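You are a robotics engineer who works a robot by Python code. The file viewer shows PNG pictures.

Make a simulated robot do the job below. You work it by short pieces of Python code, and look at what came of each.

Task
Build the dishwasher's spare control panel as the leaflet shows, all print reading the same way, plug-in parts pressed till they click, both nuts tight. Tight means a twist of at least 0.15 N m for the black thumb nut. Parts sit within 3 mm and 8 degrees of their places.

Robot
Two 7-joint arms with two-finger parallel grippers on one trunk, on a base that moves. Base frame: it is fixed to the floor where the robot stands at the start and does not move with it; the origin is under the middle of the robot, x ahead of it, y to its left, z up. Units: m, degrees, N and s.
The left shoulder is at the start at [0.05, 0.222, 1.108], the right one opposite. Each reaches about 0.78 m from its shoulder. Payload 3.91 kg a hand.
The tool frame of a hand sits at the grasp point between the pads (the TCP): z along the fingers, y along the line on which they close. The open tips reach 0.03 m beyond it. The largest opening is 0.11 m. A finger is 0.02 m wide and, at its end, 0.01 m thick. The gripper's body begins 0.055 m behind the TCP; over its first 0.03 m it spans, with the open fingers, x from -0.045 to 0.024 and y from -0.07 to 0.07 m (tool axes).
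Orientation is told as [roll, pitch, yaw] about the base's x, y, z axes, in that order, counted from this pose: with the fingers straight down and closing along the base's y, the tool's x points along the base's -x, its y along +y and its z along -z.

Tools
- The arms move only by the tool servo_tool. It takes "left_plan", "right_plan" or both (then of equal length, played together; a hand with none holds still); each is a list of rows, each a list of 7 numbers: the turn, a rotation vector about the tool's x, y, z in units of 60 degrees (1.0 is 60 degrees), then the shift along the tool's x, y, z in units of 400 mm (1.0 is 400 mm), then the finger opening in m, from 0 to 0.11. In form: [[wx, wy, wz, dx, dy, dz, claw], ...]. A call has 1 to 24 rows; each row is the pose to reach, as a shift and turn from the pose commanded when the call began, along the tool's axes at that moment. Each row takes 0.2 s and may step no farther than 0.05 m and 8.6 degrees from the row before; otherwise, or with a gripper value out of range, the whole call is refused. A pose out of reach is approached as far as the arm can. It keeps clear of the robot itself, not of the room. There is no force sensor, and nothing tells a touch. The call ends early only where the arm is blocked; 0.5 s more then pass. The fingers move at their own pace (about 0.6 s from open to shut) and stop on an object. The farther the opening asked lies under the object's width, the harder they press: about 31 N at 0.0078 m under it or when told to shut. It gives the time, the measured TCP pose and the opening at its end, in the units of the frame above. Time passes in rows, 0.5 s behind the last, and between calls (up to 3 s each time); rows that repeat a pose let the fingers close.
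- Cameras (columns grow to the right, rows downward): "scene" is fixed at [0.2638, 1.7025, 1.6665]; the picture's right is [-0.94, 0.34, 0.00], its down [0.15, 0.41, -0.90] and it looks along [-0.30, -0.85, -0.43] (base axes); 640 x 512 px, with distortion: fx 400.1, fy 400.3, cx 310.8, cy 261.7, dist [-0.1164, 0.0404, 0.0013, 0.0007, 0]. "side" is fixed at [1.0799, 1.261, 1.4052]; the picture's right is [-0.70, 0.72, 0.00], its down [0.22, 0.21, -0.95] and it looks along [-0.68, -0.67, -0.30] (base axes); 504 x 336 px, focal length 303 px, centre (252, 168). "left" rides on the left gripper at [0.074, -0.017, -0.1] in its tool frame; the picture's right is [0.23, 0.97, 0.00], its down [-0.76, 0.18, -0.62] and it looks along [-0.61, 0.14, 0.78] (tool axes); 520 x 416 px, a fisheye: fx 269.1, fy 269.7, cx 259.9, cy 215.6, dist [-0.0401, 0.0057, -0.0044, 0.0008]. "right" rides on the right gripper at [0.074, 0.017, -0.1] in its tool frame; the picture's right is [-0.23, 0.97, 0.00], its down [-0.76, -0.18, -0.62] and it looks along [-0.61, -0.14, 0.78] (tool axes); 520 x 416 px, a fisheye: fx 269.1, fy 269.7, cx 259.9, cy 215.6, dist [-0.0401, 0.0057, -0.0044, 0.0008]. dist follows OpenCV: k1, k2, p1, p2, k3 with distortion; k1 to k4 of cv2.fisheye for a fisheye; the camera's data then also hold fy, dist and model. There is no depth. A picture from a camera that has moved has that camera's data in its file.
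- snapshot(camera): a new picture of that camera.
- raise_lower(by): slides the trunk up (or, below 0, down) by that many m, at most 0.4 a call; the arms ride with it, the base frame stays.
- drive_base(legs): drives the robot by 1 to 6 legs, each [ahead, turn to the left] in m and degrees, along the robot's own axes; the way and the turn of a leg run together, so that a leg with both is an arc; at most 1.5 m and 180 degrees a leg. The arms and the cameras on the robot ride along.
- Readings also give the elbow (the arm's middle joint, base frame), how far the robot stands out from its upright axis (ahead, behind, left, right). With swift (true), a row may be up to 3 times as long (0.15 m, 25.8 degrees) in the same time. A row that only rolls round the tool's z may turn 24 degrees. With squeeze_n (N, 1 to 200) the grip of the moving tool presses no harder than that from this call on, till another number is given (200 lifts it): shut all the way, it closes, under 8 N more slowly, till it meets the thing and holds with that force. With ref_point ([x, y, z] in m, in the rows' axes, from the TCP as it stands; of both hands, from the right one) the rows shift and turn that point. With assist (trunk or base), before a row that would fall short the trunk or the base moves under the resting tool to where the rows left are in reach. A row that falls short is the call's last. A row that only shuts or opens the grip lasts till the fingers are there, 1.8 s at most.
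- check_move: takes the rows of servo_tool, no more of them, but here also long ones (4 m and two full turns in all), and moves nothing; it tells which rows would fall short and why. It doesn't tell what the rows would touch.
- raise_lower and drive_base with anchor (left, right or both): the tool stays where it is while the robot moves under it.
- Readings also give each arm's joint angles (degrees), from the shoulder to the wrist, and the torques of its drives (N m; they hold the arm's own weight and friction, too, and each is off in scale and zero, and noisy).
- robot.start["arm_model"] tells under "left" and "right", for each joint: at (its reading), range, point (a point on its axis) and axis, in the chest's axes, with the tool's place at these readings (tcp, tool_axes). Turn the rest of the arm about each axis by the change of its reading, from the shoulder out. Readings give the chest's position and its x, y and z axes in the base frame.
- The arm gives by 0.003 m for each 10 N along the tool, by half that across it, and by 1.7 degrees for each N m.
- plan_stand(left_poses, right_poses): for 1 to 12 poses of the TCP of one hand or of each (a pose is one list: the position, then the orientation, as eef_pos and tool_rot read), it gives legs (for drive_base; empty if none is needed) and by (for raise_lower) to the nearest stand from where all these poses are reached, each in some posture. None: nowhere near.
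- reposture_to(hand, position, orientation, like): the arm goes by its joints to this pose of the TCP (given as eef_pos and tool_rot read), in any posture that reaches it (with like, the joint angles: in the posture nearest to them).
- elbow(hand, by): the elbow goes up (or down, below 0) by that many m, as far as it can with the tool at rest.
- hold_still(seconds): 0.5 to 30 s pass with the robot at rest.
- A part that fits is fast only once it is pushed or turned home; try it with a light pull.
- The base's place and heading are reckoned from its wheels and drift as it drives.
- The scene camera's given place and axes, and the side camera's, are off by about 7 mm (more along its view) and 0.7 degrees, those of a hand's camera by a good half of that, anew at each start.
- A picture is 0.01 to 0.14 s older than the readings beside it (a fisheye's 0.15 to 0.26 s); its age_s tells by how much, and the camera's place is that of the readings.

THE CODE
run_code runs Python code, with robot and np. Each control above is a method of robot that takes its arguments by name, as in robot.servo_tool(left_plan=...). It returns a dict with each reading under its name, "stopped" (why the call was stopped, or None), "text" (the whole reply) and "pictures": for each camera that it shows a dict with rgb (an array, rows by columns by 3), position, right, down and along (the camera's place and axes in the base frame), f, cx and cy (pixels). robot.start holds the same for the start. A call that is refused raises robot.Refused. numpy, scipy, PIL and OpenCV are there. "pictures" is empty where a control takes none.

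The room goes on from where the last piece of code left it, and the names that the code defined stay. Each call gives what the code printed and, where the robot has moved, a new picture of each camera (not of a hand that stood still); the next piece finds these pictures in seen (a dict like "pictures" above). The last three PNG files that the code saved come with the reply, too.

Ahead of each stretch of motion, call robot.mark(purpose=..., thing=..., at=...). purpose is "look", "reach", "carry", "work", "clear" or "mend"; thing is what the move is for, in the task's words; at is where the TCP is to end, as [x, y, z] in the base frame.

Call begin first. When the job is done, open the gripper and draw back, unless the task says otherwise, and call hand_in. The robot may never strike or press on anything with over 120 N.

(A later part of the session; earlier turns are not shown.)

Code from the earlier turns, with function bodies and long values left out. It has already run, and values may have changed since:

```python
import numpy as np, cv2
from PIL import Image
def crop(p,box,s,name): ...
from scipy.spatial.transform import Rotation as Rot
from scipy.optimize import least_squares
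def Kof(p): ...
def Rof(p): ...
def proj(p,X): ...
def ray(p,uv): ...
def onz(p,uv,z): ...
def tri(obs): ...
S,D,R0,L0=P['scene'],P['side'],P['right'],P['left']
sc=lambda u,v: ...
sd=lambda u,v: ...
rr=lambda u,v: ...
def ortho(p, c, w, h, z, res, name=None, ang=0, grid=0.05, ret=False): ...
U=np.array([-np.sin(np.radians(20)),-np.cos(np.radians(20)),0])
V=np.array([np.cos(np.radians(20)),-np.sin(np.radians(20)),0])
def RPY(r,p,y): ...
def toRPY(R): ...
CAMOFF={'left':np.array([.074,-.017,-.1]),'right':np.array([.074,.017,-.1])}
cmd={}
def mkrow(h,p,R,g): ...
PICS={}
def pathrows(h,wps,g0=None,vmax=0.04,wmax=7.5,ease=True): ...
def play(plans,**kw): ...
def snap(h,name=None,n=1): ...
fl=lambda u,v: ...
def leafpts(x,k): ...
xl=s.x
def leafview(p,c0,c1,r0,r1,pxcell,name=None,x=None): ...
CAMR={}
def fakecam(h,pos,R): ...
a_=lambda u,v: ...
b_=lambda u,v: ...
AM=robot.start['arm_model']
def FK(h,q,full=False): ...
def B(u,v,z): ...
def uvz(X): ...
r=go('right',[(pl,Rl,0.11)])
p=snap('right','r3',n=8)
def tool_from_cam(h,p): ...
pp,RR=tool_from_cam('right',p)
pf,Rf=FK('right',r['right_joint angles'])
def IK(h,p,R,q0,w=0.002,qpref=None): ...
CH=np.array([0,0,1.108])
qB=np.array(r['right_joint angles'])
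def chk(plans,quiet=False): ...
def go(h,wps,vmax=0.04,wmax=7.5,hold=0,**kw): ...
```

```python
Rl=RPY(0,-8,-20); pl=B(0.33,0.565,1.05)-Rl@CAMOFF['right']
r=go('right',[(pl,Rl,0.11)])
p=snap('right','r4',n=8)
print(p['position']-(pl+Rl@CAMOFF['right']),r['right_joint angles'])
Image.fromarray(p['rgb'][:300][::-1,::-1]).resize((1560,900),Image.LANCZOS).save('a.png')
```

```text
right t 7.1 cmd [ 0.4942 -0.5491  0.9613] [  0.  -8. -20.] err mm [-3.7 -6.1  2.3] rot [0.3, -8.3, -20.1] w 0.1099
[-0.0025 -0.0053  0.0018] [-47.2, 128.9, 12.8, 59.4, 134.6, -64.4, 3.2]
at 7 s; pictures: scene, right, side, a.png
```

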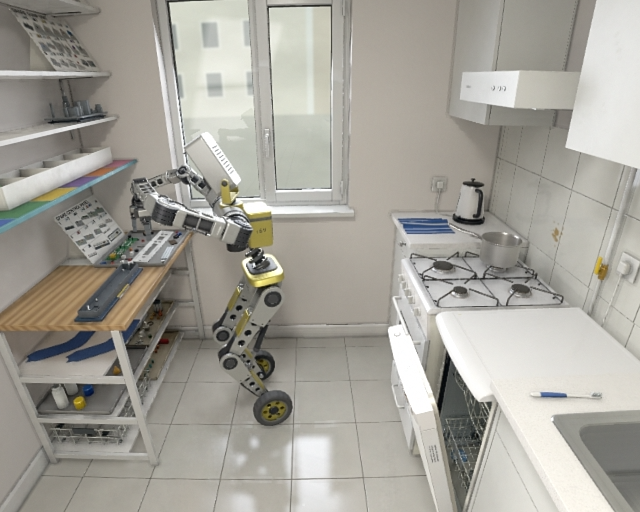

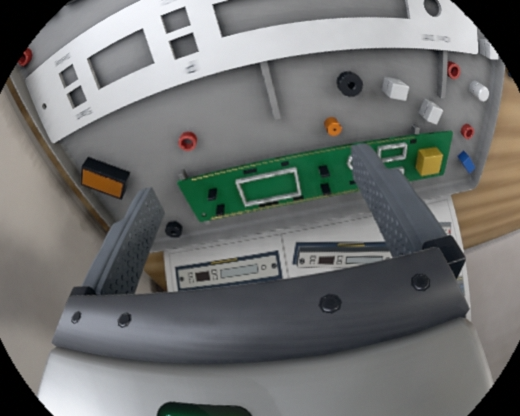

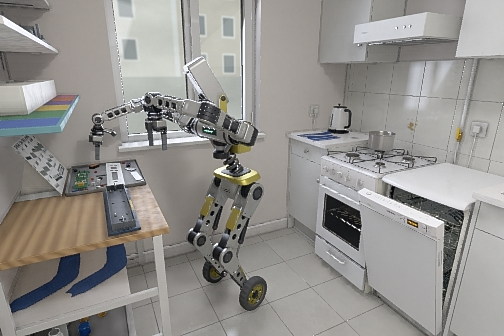

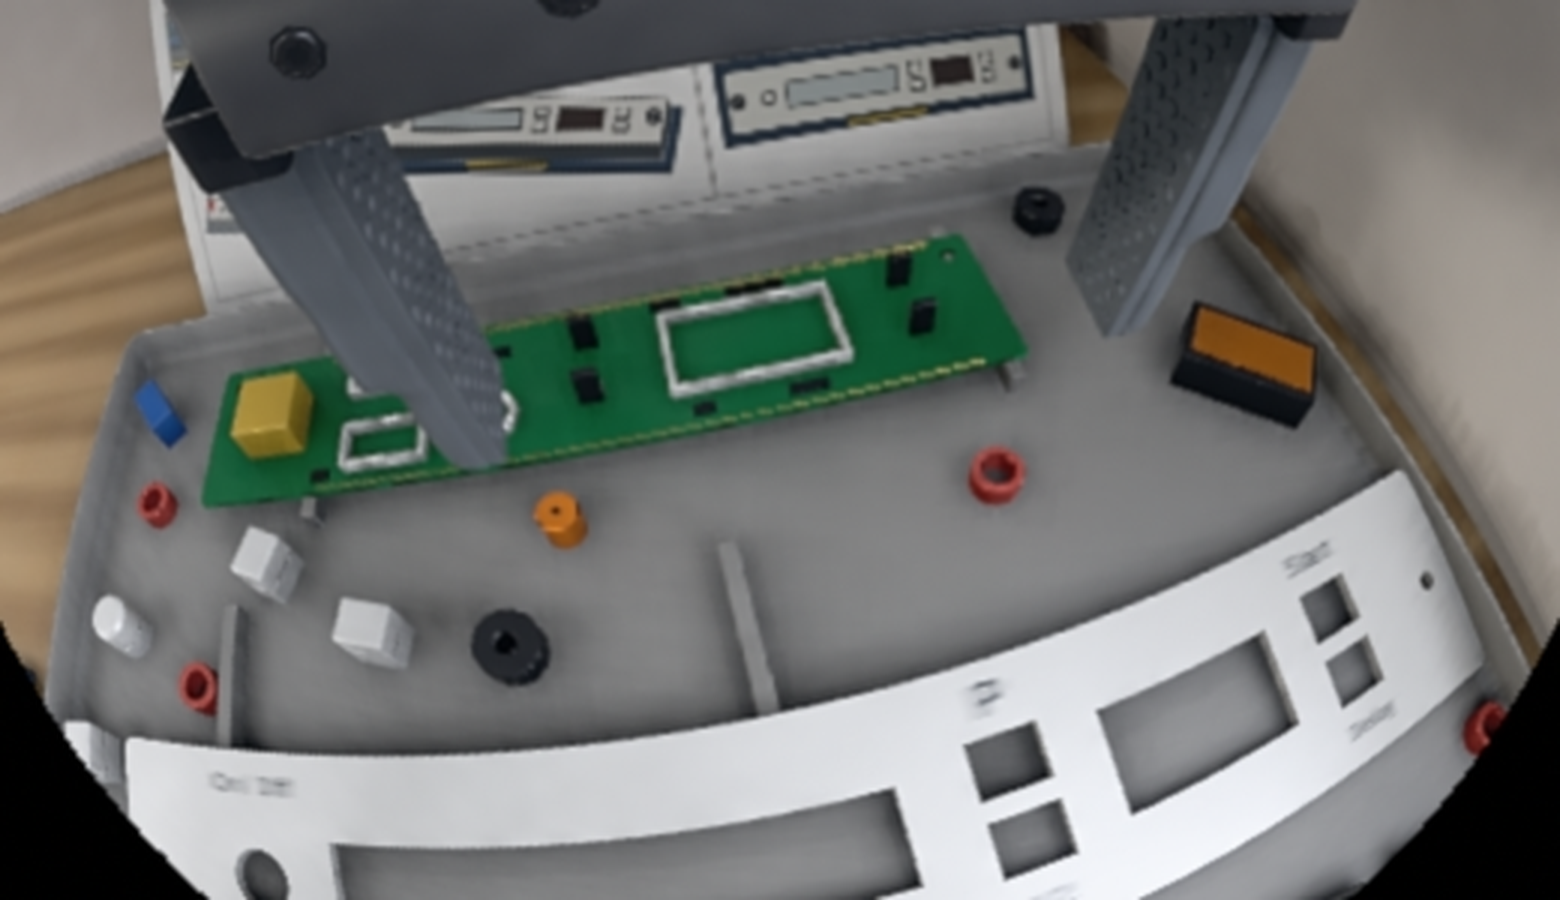

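```python
def show(name,box=None,s=3,fn='a.png',flip=True):
    p=PICS[name] if isinstance(name,str) else name
    im=p['rgb']; box=box or (0,0,520,300)
    im=Image.fromarray(im).crop(box); im=im.resize((int(im.width*s),int(im.height*s)),Image.LANCZOS)
    if flip: im=im.rotate(180)
    im.save(fn)
X,e=tri([(R0,(50,174)),(D,(118.8,146.5))]); print('sill',uvz(X),e)
X,e=tri([(S,(353,212)),(D,(268,137))]); print('sill2',uvz(X),e)
print('bench right end',uvz(onz(R0,[(80,108),(108,228)],0.815)))
pe,Re=tool_from_cam('right',p)
cmd['right']=[(pe+np.array(r['right_eef_pos']))/2,RPY(*((toRPY(Re)+np.array(r['right_tool_rot']))/2))]
print(cmd['right'][0],toRPY(cmd['right'][1]))
PICS['r4']['cmd']=(cmd['right'][0].copy(),cmd['right'][1].copy())
qB=np.array(r['right_joint angles'])
pos=B(0.46,0.50,0.95); R=RPY(0,0,-20)
for yaw in (-20,20,60):
  for qp in ([20,75,30,80,80,-105,0],[60,70,70,80,90,-100,0],[90,65,90,80,100,-90,0]):
    q,e=IK('right',pos-CH,RPY(0,0,yaw),np.array(qp,float),w=0.01)
    path=[FK('right',qB+(q-qB)*t,True) for t in np.linspace(0,1,11)]
    T=np.array([uvz(a[0]+CH) for a in path]); E=np.array([uvz(a[2][3]+CH) for a in path]);W=np.array([uvz(a[2][5]+CH) for a in path])
    print(yaw,q.round(0),'tcp max',T.max(0),'minz',T[:,2].min().round(3),'elbow end',E[-1],'wrist max',W.max(0))
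show('r0',(0,0,200,300),4,flip=False)
```

```text
sill [0.6409 0.5265 0.924 ] [array([-0.6,  2.1]), array([0.5, 0.3])]
sill2 [ 0.5473 -0.5702  0.9129] [array([0.1, 0.3]), array([-0.1, -0.2])]
bench right end [[0.6161 0.4335 0.815 ]
 [0.6083 0.7444 0.815 ]]
[ 0.4913 -0.5546  0.9635] [  0.2667  -8.2474 -20.0318]
-20 [  -2.   72.   31.   83.   67. -115.    3.] tcp max [0.4614 0.6518 0.9733] minz 0.95 elbow end [0.4556 0.2351 1.0255] wrist max [0.4612 0.6244 1.1631]
-20 [  -2.   72.   31.   83.   67. -115.    3.] tcp max [0.4614 0.6518 0.9733] minz 0.95 elbow end [0.4556 0.2351 1.0255] wrist max [0.4612 0.6244 1.1631]
-20 [170.  53. 146.  83. 140. -59.  -9.] tcp max [0.6659 0.673  1.5674] minz 0.828 elbow end [0.4055 0.2497 1.2731] wrist max [0.6771 0.6244 1.4744]
20 [  -3.   73.   31.   83.   68. -114.  -37.] tcp max [0.4604 0.6518 0.9721] minz 0.95 elbow end [0.4576 0.2333 1.0296] wrist max [0.4605 0.6244 1.1619]
20 [  -2.   72.   31.   83.   67. -115.  -37.] tcp max [0.4614 0.6518 0.9733] minz 0.95 elbow end [0.4556 0.235  1.0255] wrist max [0.4612 0.6244 1.1631]
20 [170.  53. 146.  83. 140. -59. -49.] tcp max [0.6659 0.673  1.5674] minz 0.828 elbow end [0.4054 0.2497 1.2731] wrist max [0.6771 0.6244 1.4744]
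60 [  -6.   74.   32.   83.   70. -113.  -76.] tcp max [0.46   0.6518 0.9704] minz 0.95 elbow end [0.4601 0.231  1.035 ] wrist max [0.46   0.6244 1.1602]
60 [  -2.   72.   31.   83.   67. -115.  -77.] tcp max [0.4614 0.6518 0.9733] minz 0.95 elbow end [0.4556 0.235  1.0255] wrist max [0.4612 0.6244 1.1631]
60 [  -2.   72.   31.   83.   67. -115.  -77.] tcp max [0.4614 0.6518 0.9733] minz 0.95 elbow end [0.4556 0.235  1.0255] wrist max [0.4612 0.6244 1.1631]
at 7 s; pictures: a.png
```

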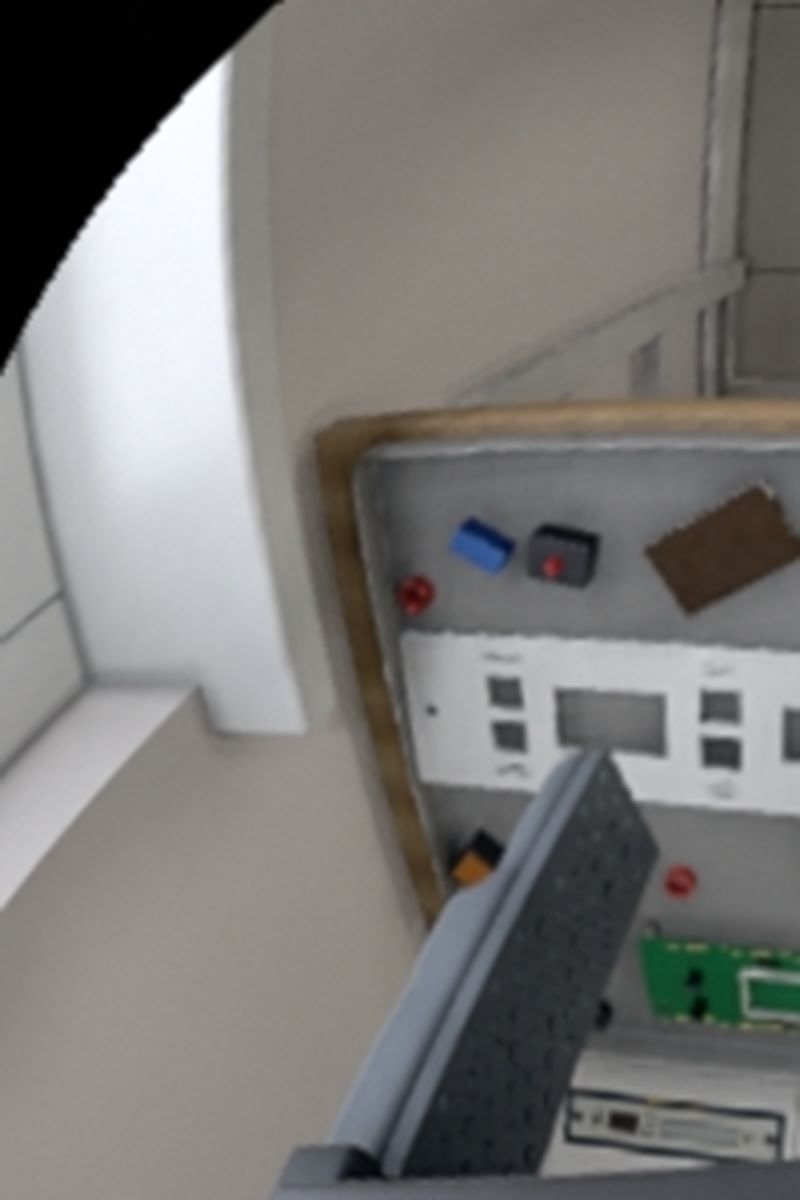

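```python
def sync(h,r,p=None,gain=1.0):
    """re-estimate the commanded pose from readings"""
    p=p or robot.snapshot(camera=h)['pictures'][h]
    pe,Re=tool_from_cam(h,p); pe=(pe+np.array(r[h+'_eef_pos']))/2
    Re=Rot.from_matrix([Re,RPY(*r[h+'_tool_rot'])]).mean().as_matrix()
    d=Rot.from_matrix(Re@cmd[h][1].T).as_rotvec()
    cmd[h]=[cmd[h][0]+gain*(pe-cmd[h][0]),Rot.from_rotvec(gain*d).as_matrix()@cmd[h][1]]
pos=B(0.475,0.50,0.945); R=RPY(0,0,35)
q,e=IK('right',pos-CH,R,np.array([-5,76,32,82,73,-110,-52.]),w=0.01); print(q,e)
robot.mark(purpose='reach',thing='switch',at=list(B(0.482,0.505,0.85)))
r=robot.reposture_to(hand='right',position=list(pos),orientation=[0,0,35],like=list(q))
print(r['text']); cmd['right']=[pos,R]
p=snap('right','r5',n=8)
print(tool_from_cam('right',p)[0]-pos,np.array(r['right_eef_pos'])-pos,toRPY(tool_from_cam('right',p)[1]))
show('r5')
```

```text
[  -8.1382   74.5358   33.5339   80.6771   69.4883 -111.16    -53.8617] 0.00031820753475707763
t: 9.5
left_eef_pos: [0.4043, -0.0103, 1.0973]
left_tool_rot: [0.1, 0.1, 0.1]
left_grip_width: 0.1101
left_joint angles: [116.8, 11.3, -89.7, 84.7, -64.2, 97.6, -104.6]
left_joint torques: [11.61, 0.92, 6.56, -1.99, 0.01, 0.14, -0.15]
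left_elbow: [0.3149, 0.2593, 1.2406]
right_eef_pos: [0.3065, -0.6172, 0.944]
right_tool_rot: [-0.2, 0.0, 35.0]
right_grip_width: 0.1099
right_joint angles: [-8.6, 74.7, 33.9, 80.9, 69.7, -111.1, -53.5]
right_joint torques: [5.07, 12.47, 4.76, 1.77, -0.09, -0.04, 0.05]
right_elbow: [0.0582, -0.5106, 1.0372]
trunk travel left (down, up): [-0.35, 0.132]
robot x, y, heading: [0.0026, 0.0047, -0.2]
stands out: [0.449, 0.293, 0.316, 0.681]
chest position: [0.0014, -0.0002, 1.1074]
chest axes: [[1.0, 0.0, -0.0002], [0.0, 1.0, 0.0], [0.0002, 0.0, 1.0]]
[-0.0003  0.0007  0.0007] [-0.0009  0.0002 -0.001 ] [-0.3376  0.2016 34.9594]
at 9 s; pictures: scene, right, side, a.png
```

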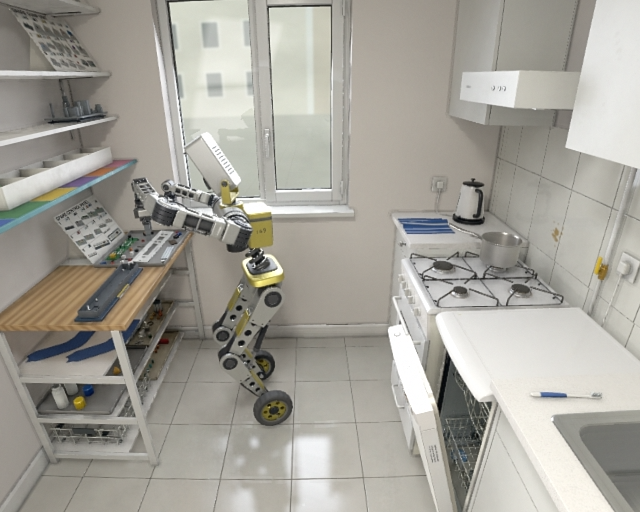

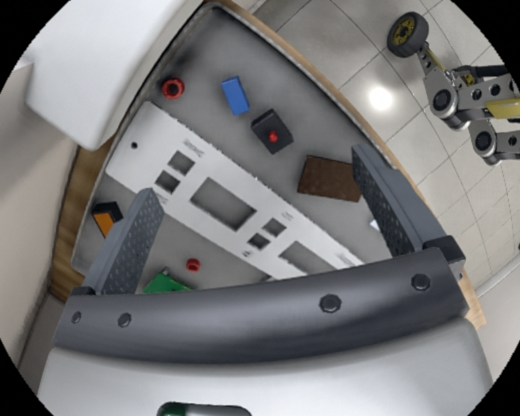

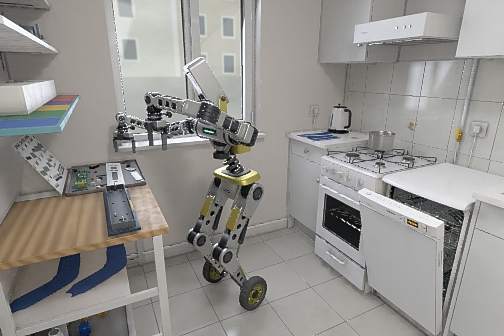

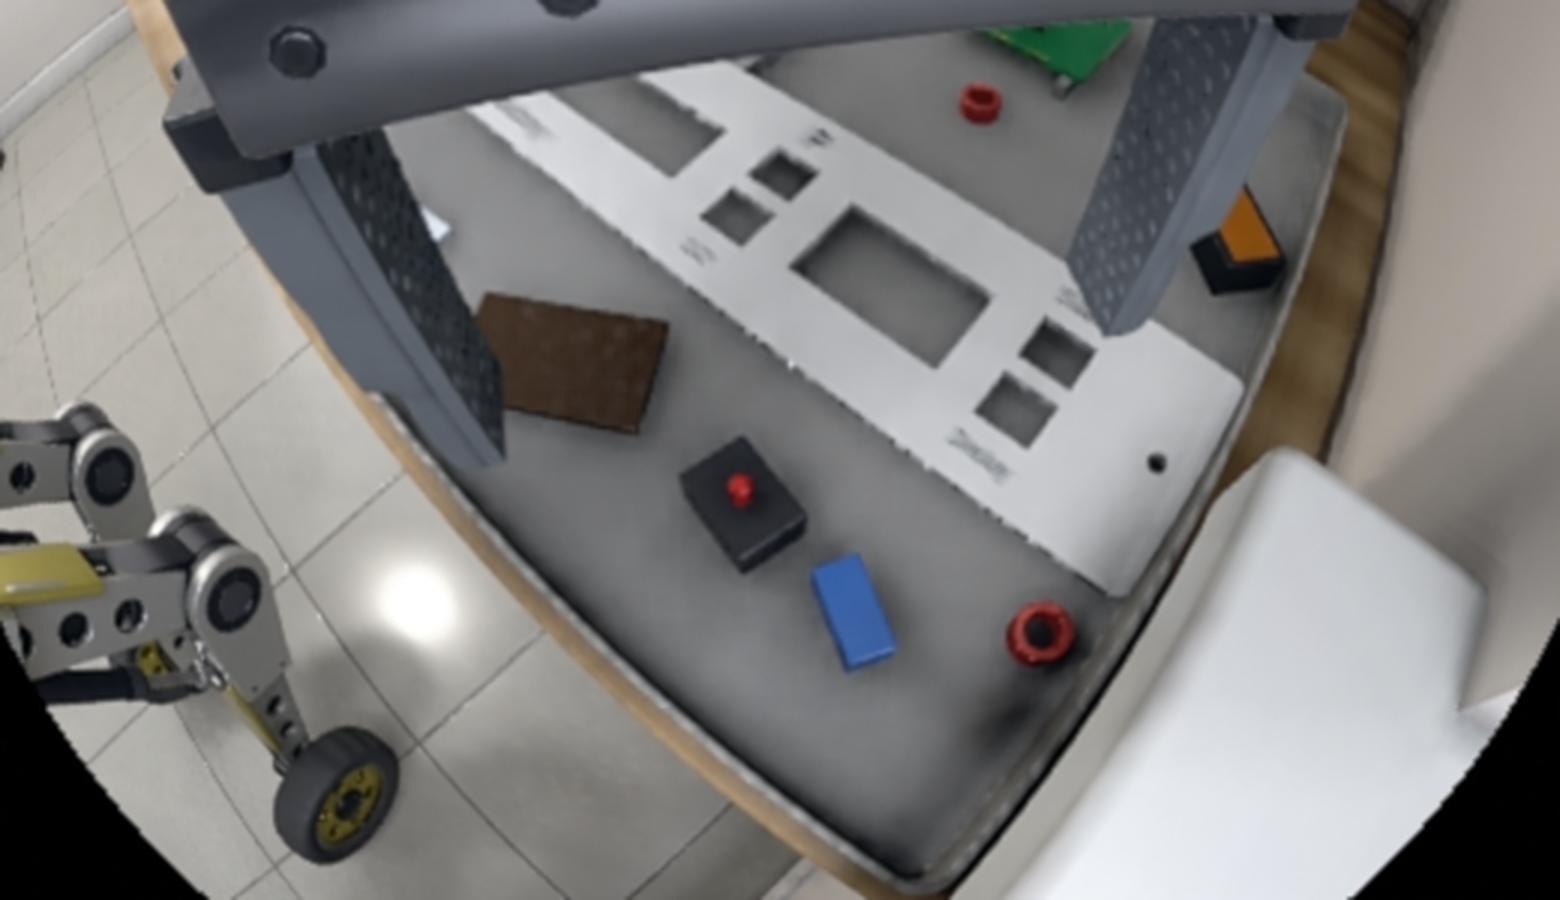

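```python
from PIL import ImageDraw, ImageFont
try: FONT=ImageFont.load_default(size=14)
except: FONT=ImageFont.load_default()
def zoom(p,box,s,lines=(),pts=(),step=10,gamma=1.0):
    p=PICS[p] if isinstance(p,str) else p
    x0,y0,x1,y1=[int(b) for b in box]
    M=np.array([[s,0,(-x0+.5)*s-.5],[0,s,(-y0+.5)*s-.5]],float)
    src=p['rgb'] if gamma==1 else (255*(p['rgb']/255.)**gamma).astype(np.uint8)
    im=cv2.warpAffine(src,M,(int((x1-x0)*s),int((y1-y0)*s)),flags=cv2.INTER_CUBIC)
    T=lambda uv:(np.atleast_2d(uv)-[x0-.5,y0-.5])*s-.5
    for L in lines:
        col=(0,255,255)
        if isinstance(L,tuple): L,col=L
        cv2.polylines(im,[(T(L)*16).astype(np.int32)],False,col,1,cv2.LINE_AA,4)
    for q in pts:
        c=T(q)[0]; cv2.drawMarker(im,(int(round(c[0])),int(round(c[1]))),(255,0,255),cv2.MARKER_CROSS,9,1)
    I=Image.fromarray(im); d=ImageDraw.Draw(I)
    for x in range((x0//step+1)*step,x1,step):
        X=T((x,0))[0,0]; d.line([(X,0),(X,8)],fill='yellow'); d.text((X-10,9),str(x),fill='yellow',font=FONT)
    for y in range((y0//step+1)*step,y1,step):
        Y=T((0,y))[0,1]; d.line([(0,Y),(8,Y)],fill='yellow'); d.text((10,Y-8),str(y),fill='yellow',font=FONT)
    return np.array(I)
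def save(ims,fn='a.png',cols=None):
    if not isinstance(ims,list): ims=[ims]
    cols=cols or len(ims); H=max(i.shape[0] for i in ims); W=max(i.shape[1] for i in ims)
    rows=-(-len(ims)//cols); out=np.zeros((rows*(H+4),cols*(W+4),3),np.uint8)
    for k,i in enumerate(ims): out[(k//cols)*(H+4):(k//cols)*(H+4)+i.shape[0],(k%cols)*(W+4):(k%cols)*(W+4)+i.shape[1]]=i
    Image.fromarray(out).save(fn)
def toolcam(h):
    return fakecam(h,np.zeros(3),np.eye(3))
def boxlines(c,size,R=np.eye(3),n=6):
    c=np.array(c,float); s=np.array(size)/2; out=[]
    for ax in range(3):
        o=[a for a in range(3) if a!=ax]
        for s1 in (-1,1):
            for s2 in (-1,1):
                L=np.zeros((n,3)); L[:,ax]=np.linspace(-s[ax],s[ax],n); L[:,o[0]]=s1*s[o[0]]; L[:,o[1]]=s2*s[o[1]]
                out.append(c+L@R.T)
    return out
tc=toolcam('right')
Ls=[proj(tc,L) for sg in (-1,1) for L in boxlines((0,sg*0.06,0.0),(0.02,0.01,0.06))]
save([zoom('r1',(80,170,180,300),7,Ls),zoom('r1',(335,130,435,260),7,Ls)],'a.png')
save([zoom('r2',(80,170,180,300),7,gamma=.7),zoom('r2',(335,130,435,260),7,gamma=.7)],'b.png')
save([zoom('r3',(120,175,180,235),12,gamma=.7),zoom('r3',(335,130,395,190),12,gamma=.7)],'c.png')
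```

```text
at 9 s; pictures: a.png, b.png, c.png
```

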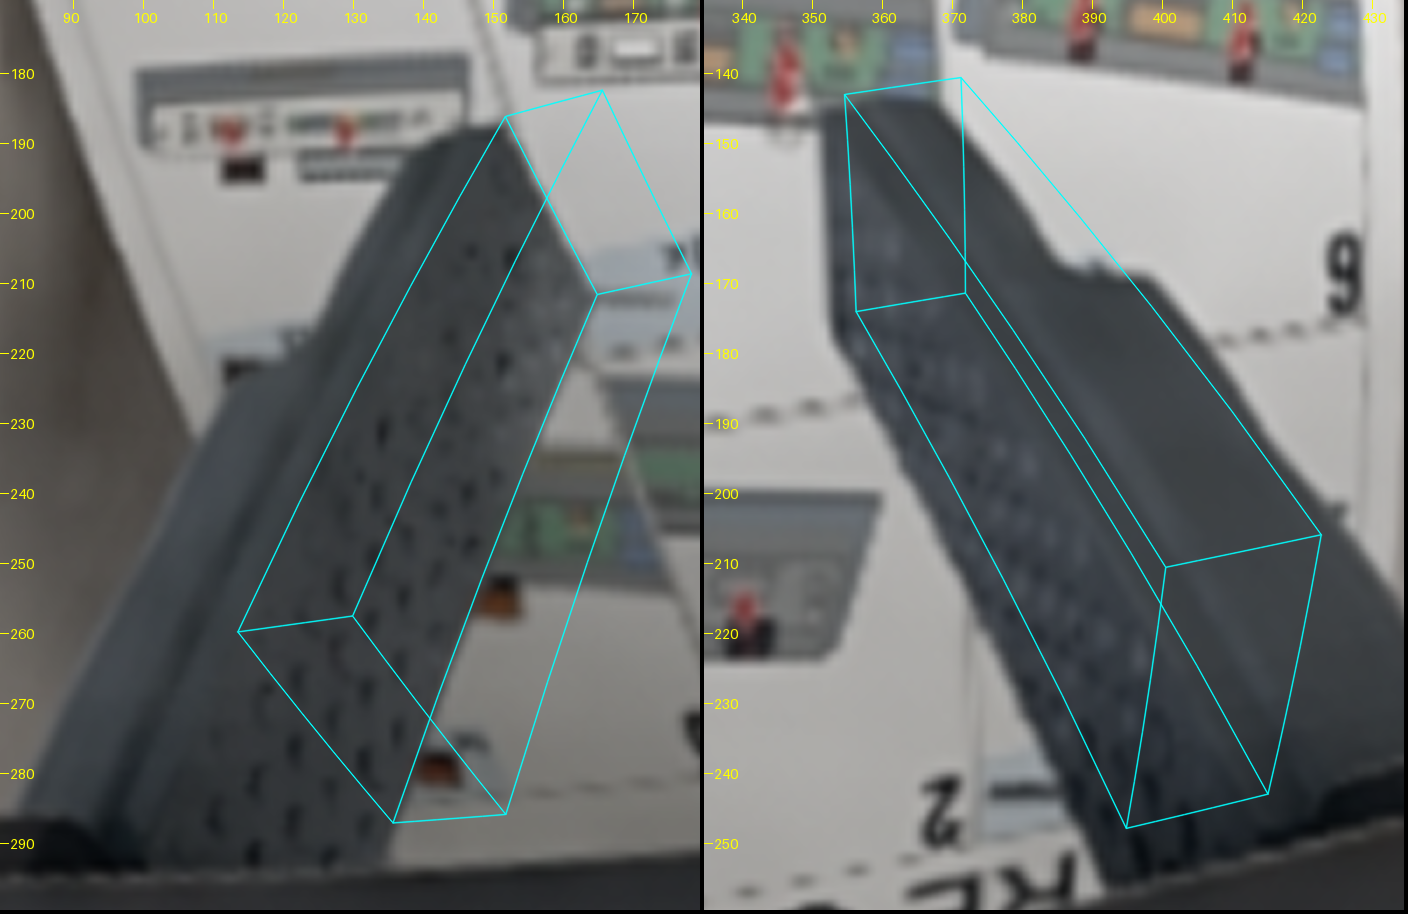

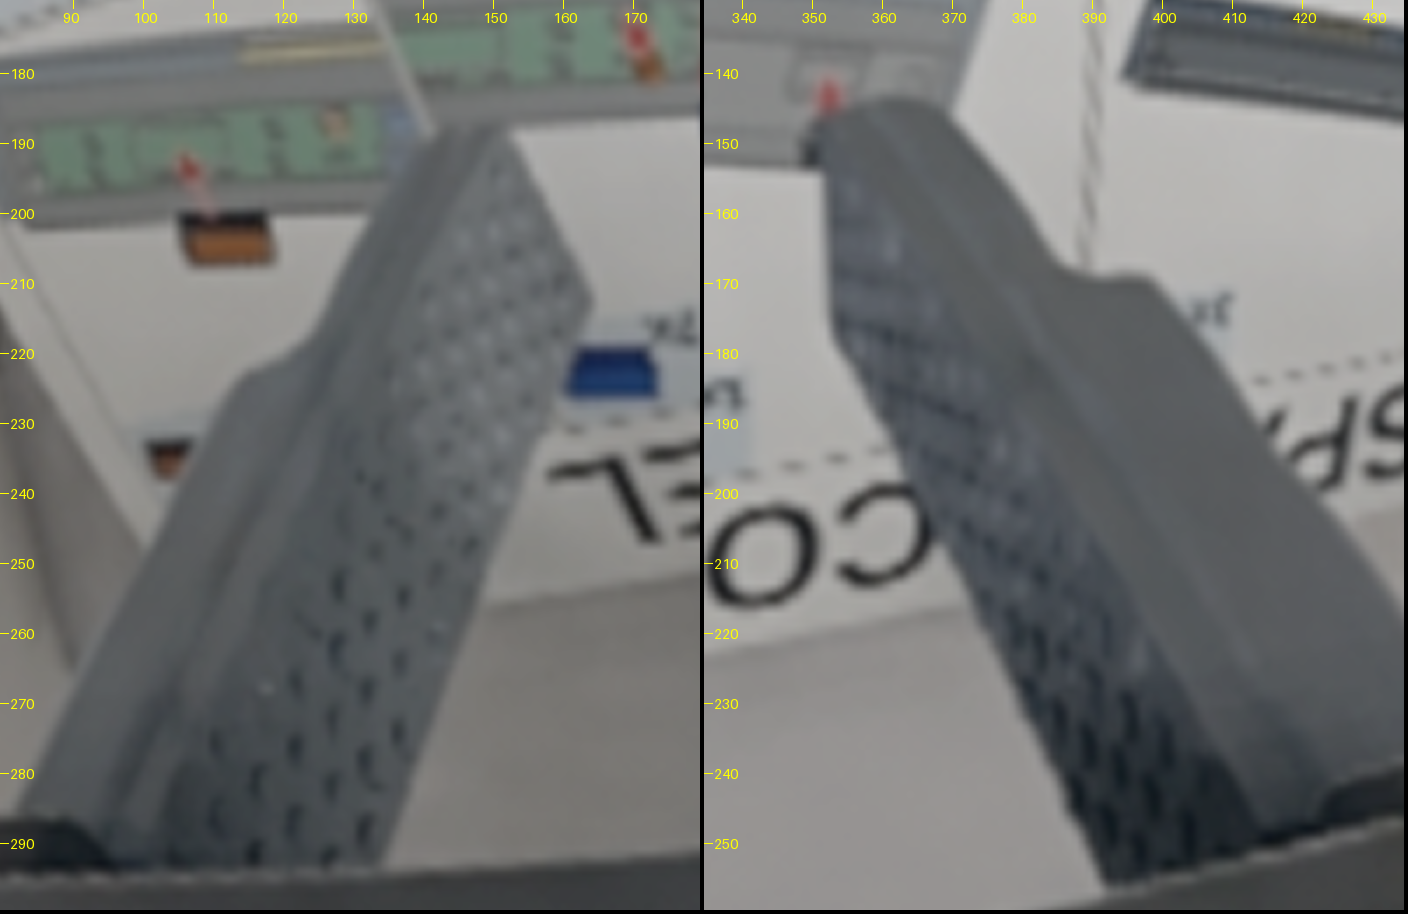

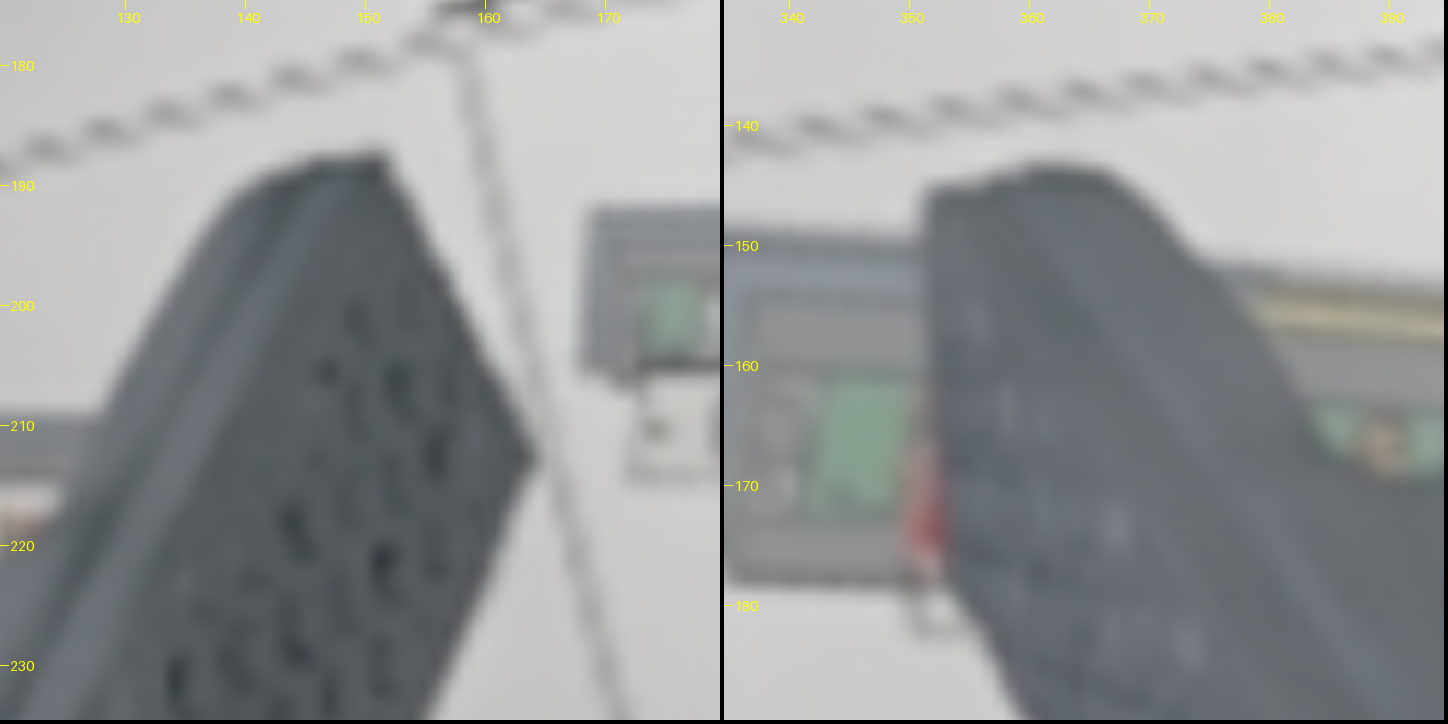

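```python
_=snap('left','l1',n=8)
tc=toolcam('left')
Ls=[proj(tc,L) for sg in (-1,1) for L in boxlines((0,sg*0.06,0.0),(0.02,0.01,0.06))]
save([zoom('l1',(125,130,185,200),11,Ls,gamma=.8),zoom('l1',(335,170,395,240),11,Ls,gamma=.8)],'a.png')
for h,uvs in (('right',[(151.8,187.3),(164.3,213),(351.2,145.2),(353,178)]),):
    d=ray(toolcam(h),uvs); print(d/d[:,2:])
def orthog(p,u0,u1,v0,v1,z,res=0.0002,lines=(),step=0.01,gamma=1.0,tick=True):
    p=PICS[p] if isinstance(p,str) else p
    W,H=int(round((u1-u0)/res)),int(round((v1-v0)/res))
    uu,vv=np.meshgrid(u0+np.arange(W)*res,v1-np.arange(H)*res)
    X=np.outer(uu.ravel(),U)+np.outer(vv.ravel(),V)+[0,0,z]
    uv=proj(p,X).astype(np.float32)
    src=p['rgb'] if gamma==1 else (255*(p['rgb']/255.)**gamma).astype(np.uint8)
    im=cv2.remap(src,uv[:,0].reshape(H,W),uv[:,1].reshape(H,W),cv2.INTER_CUBIC)
    if not tick: return im
    for L in lines:
        col=(0,255,255)
        if isinstance(L,tuple): L,col=L
        L=np.array(L,float); c=p['position']; L=c+(L-c)*((z-c[2])/(L[:,2]-c[2]))[:,None]
        T=np.c_[(L@U-u0)/res,(v1-L@V)/res]
        cv2.polylines(im,[(T*16).astype(np.int32)],False,col,1,cv2.LINE_AA,4)
    I=Image.fromarray(im); d=ImageDraw.Draw(I)
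    for x in np.arange(np.ceil(u0/step),u1/step)*step:
        X=(x-u0)/res; d.line([(X,0),(X,8)],fill='yellow'); d.text((X-12,9),'%d'%round(x*1000),fill='yellow',font=FONT)
    for y in np.arange(np.ceil(v0/step),v1/step)*step:
        Y=(v1-y)/res; d.line([(0,Y),(8,Y)],fill='yellow'); d.text((10,Y-8),'%d'%round(y*1000),fill='yellow',font=FONT)
    return np.array(I)
save([orthog(n,0.08,0.62,0.52,0.68,0.83,0.0004,step=.02) for n in ('r0','r4','r5')],'b.png',cols=1)
save([orthog(n,0.10,0.56,0.72,0.85,0.83,0.00045,step=.02) for n in ('r0','r1','r3','r4')],'c.png',cols=1)
```

```text
[[-0.4983 -0.6331  1.    ]
 [-0.6537 -0.6376  1.    ]
 [-0.5001  0.2764  1.    ]
 [-0.6642  0.276   1.    ]]
at 9 s; pictures: a.png, b.png, c.png
```

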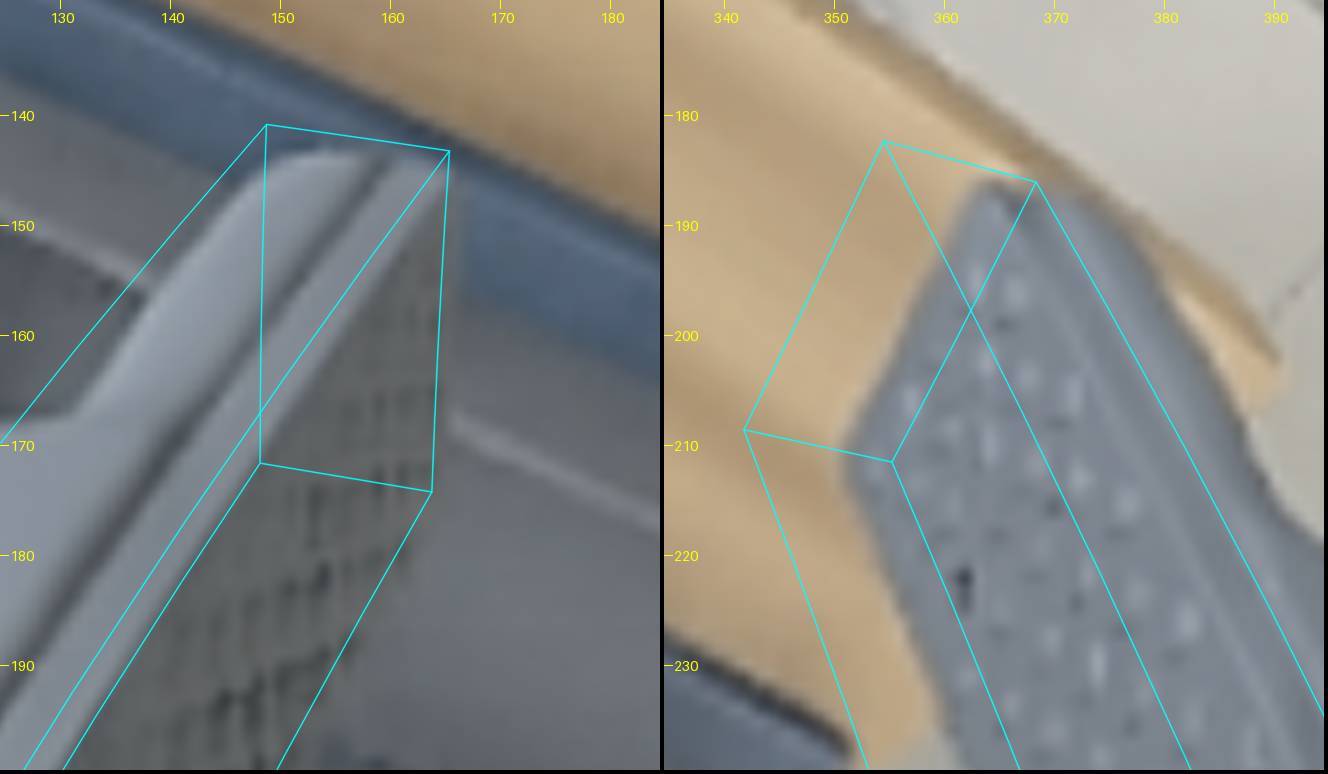

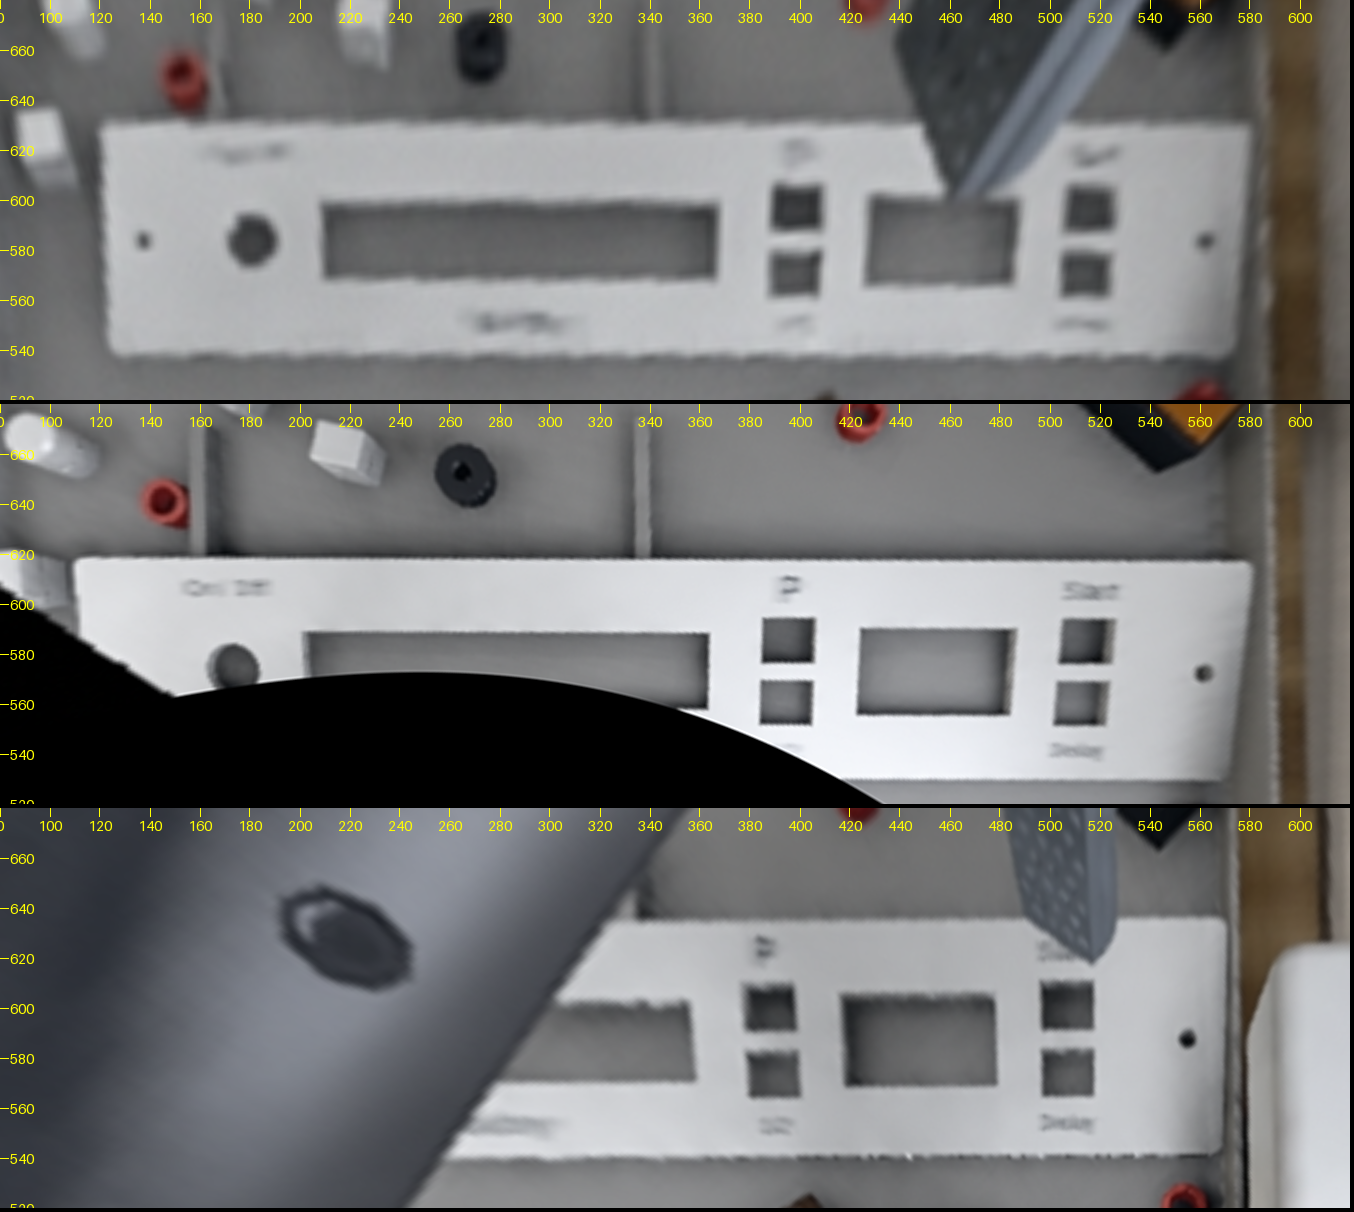

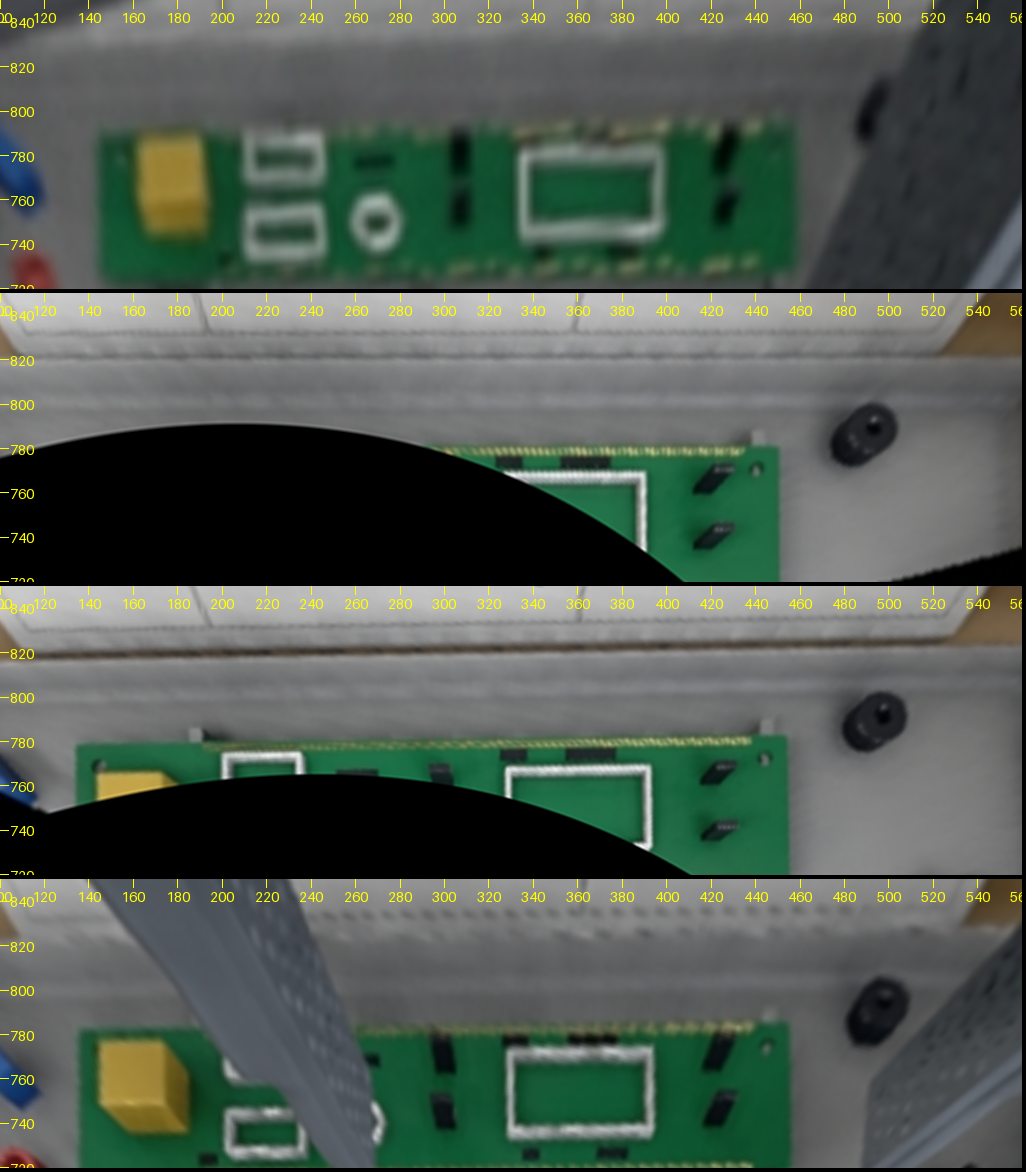

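```python
def gray(p):
    if 'g' not in p: p['g']=cv2.cvtColor(p['rgb'],cv2.COLOR_RGB2GRAY).astype(np.float32)
    return p['g']
def gripmask(h,w=0.11):
    m=np.zeros((416,520),np.uint8); yy,xx=np.mgrid[:416,:520]
    m[((xx-260)**2+(yy-212)**2)<272**2]=255
    polys=[[(0,300),(68,283),(136,185),(154,183),(168,213),(139,291),(280,277),(388,254),(349,180),(348,141),(370,140),(444,230),(470,250),(520,300),(520,416),(0,416)]]
    for P_ in polys:
        P_=np.array(P_)
        if h=='left': P_=np.c_[520-P_[:,0],P_[:,1]]
        cv2.fillPoly(m,[P_.astype(np.int32)],0)
    return m
MASK={h:gripmask(h) for h in ('left','right')}
def patch(p,X,e1,e2,half,res):
    n=int(round(half/res)); a=np.arange(-n,n+1)*res; uu,vv=np.meshgrid(a,a)
    uv=proj(p,X+np.outer(uu.ravel(),e1)+np.outer(vv.ravel(),e2)).astype(np.float32)
    mx,my=uv[:,0].reshape(uu.shape),uv[:,1].reshape(uu.shape)
    return cv2.remap(gray(p),mx,my,cv2.INTER_CUBIC),cv2.remap(p.get('mask',MASK[p['hand']]),mx,my,cv2.INTER_NEAREST)
def match(pa,pb,Xa,Xb,e1=U,e2=V,half=0.008,search=0.004,res=0.00025):
    A,ma=patch(pa,Xa,e1,e2,half,res); Bm,mb=patch(pb,Xb,e1,e2,half+search,res)
    if ma.min()==0 or A.std()<4: return None
    A=cv2.GaussianBlur(A,(0,0),2);Bm=cv2.GaussianBlur(Bm,(0,0),2)
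    c=cv2.matchTemplate(Bm,A,cv2.TM_CCOEFF_NORMED); j,i=np.unravel_index(c.argmax(),c.shape)
    if min(i,j)==0 or max(i,j)==c.shape[0]-1 or mb[j:j+A.shape[0],i:i+A.shape[0]].min()==0: return None
    H=np.array([[c[j,i+1]-2*c[j,i]+c[j,i-1],(c[j+1,i+1]-c[j+1,i-1]-c[j-1,i+1]+c[j-1,i-1])/4],[0,c[j+1,i]-2*c[j,i]+c[j-1,i]]]);H[1,0]=H[0,1]
    ev=np.linalg.eigvalsh(-H)
    if ev[0]<0.15*ev[1]: return None
    d=-np.linalg.solve(H,[(c[j,i+1]-c[j,i-1])/2,(c[j+1,i]-c[j-1,i])/2]); m=(c.shape[0]-1)/2
    X=Xb+((i+d[0]-m)*e1+(j+d[1]-m)*e2)*res
    return proj(pb,X)[0],c[j,i]
OBS={}
Rleaf=Rot.from_rotvec(xl[3:6]).as_matrix()
for c in np.arange(0.0,5.01,0.25):
    for rw in np.arange(0,3.01,0.25):
        X=leafpts(xl,[(c,rw)])[0]; nm='L%.2f_%.2f'%(c,rw)
        for o in ('r2','r3','r4'):
            m=match(PICS['r1'],PICS[o],X,X,Rleaf[:,0],Rleaf[:,1],half=0.009,search=0.012,res=0.0004)
            if m and m[1]>0.93: OBS[('r1',nm)]=proj(PICS['r1'],X)[0]; OBS[(o,nm)]=m[0]
print(len(OBS),{v:sum(k[0]==v for k in OBS) for v in PICS})
def addf(nm,d,z=0.83,half=0.007,search=0.003):
    ks=list(d); a=ks[0]; Xa=B(d[a][0]/1e3,d[a][1]/1e3,z); OBS[(a,nm)]=proj(PICS[a],Xa)[0]; out=[]
    for o in ks[1:]:
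        m=match(PICS[a],PICS[o],Xa,B(d[o][0]/1e3,d[o][1]/1e3,z),half=half,search=search)
        if m and m[1]>0.8: OBS[(o,nm)]=m[0]; out.append((o,round(float(m[1]),2)))
        else: out.append((o,None))
    print(nm,out)
addf('pl_holeR',{'r4':(562,572.5),'r0':(562.5,584),'r5':(555,588)})
addf('pl_sq1',{'r4':(395.5,585.5),'r0':(398.5,597),'r5':(388.5,600.5)},half=.013)
addf('pl_sq2',{'r4':(394.5,561),'r0':(398,571),'r5':(390,574)},half=.012)
addf('pl_sq3',{'r4':(514.5,585.5),'r0':(516,597),'r5':(507,601.5)},half=.012)
addf('pl_sq4',{'r4':(512,561),'r0':(514.5,571),'r5':(507.5,574)},half=.012)
addf('pl_w1',{'r4':(424,590),'r0':(427,602),'r5':(416,606)})
addf('pl_w2',{'r4':(486,590),'r0':(488,602),'r5':(478,606)})
addf('pl_w3',{'r4':(423,556),'r0':(426,566),'r5':(418,569)})
addf('pl_w4',{'r4':(484,556),'r0':(486,566),'r5':(479,569)})
addf('pl_b1',{'r4':(202,589),'r0':(209,599)})
addf('pl_b2',{'r4':(363.5,589),'r0':(367,599),'r5':(356,602)})
addf('pl_b4',{'r0':(367,568.5),'r5':(358.5,571)})
addf('pl_c1',{'r4':(110,619),'r0':(120.5,632)})
addf('pl_c2',{'r4':(581,617),'r0':(580.5,631),'r5':(570.5,636)},half=.005)
addf('bd_hR',{'r3':(444.5,772),'r1':(440.5,770.5),'r4':(445.5,775),'r0':(449,782)},half=.006)
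addf('bd_s1',{'r3':(329,767),'r4':(329.5,773),'r0':(335,783)},half=.006)
addf('bd_s2',{'r3':(392,767.5),'r1':(389.5,767.5),'r4':(393,773),'r0':(397.5,783)},half=.006)
addf('bd_s4',{'r4':(393,736),'r0':(397,744)},half=.006)
addf('bd_s3',{'r4':(330,736),'r0':(336,744)},half=.006)
addf('bd_c1',{'r3':(134.5,779),'r4':(135.5,782),'r0':(144,790)},half=.005)
addf('bd_c2',{'r3':(454.5,783),'r1':(450.5,781),'r4':(455.5,786),'r0':(458,792)},half=.005)
addf('bd_chip',{'r3':(366,774.5),'r1':(363,774),'r4':(366.5,778)},half=.013)
addf('nutF',{'r3':(497,792),'r1':(493,790),'r4':(498,795)},half=.005)
```

```text
222 {'r0': 0, 'l0': 0, 'r1': 95, 'r2': 56, 'r3': 66, 'r4': 5, 'r5': 0, 'l1': 0}
pl_holeR [('r0', 0.97), ('r5', 0.98)]
pl_sq1 [('r0', 0.94), ('r5', 0.94)]
pl_sq2 [('r0', 0.9), ('r5', 0.91)]
pl_sq3 [('r0', None), ('r5', None)]
pl_sq4 [('r0', 0.9), ('r5', 0.9)]
pl_w1 [('r0', 0.96), ('r5', 0.98)]
pl_w2 [('r0', None), ('r5', 0.97)]
pl_w3 [('r0', 0.96), ('r5', 0.98)]
pl_w4 [('r0', 0.98), ('r5', 0.99)]
pl_b1 [('r0', 0.98)]
pl_b2 [('r0', 0.95), ('r5', 0.97)]
pl_b4 [('r5', 0.98)]
pl_c1 [('r0', None)]
pl_c2 [('r0', 0.97), ('r5', 0.96)]
bd_hR [('r1', 0.92), ('r4', None), ('r0', None)]
bd_s1 [('r4', 0.95), ('r0', 0.86)]
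bd_s2 [('r1', 0.99), ('r4', 0.93), ('r0', None)]
bd_s4 [('r0', 0.93)]
bd_s3 [('r0', 0.91)]
bd_c1 [('r4', 0.97), ('r0', 0.95)]
bd_c2 [('r1', 0.99), ('r4', 0.94), ('r0', 0.84)]
bd_chip [('r1', None), ('r4', None)]
nutF [('r1', 0.96), ('r4', 0.91)]
at 9 s; pictures: none, as the robot has not moved
```

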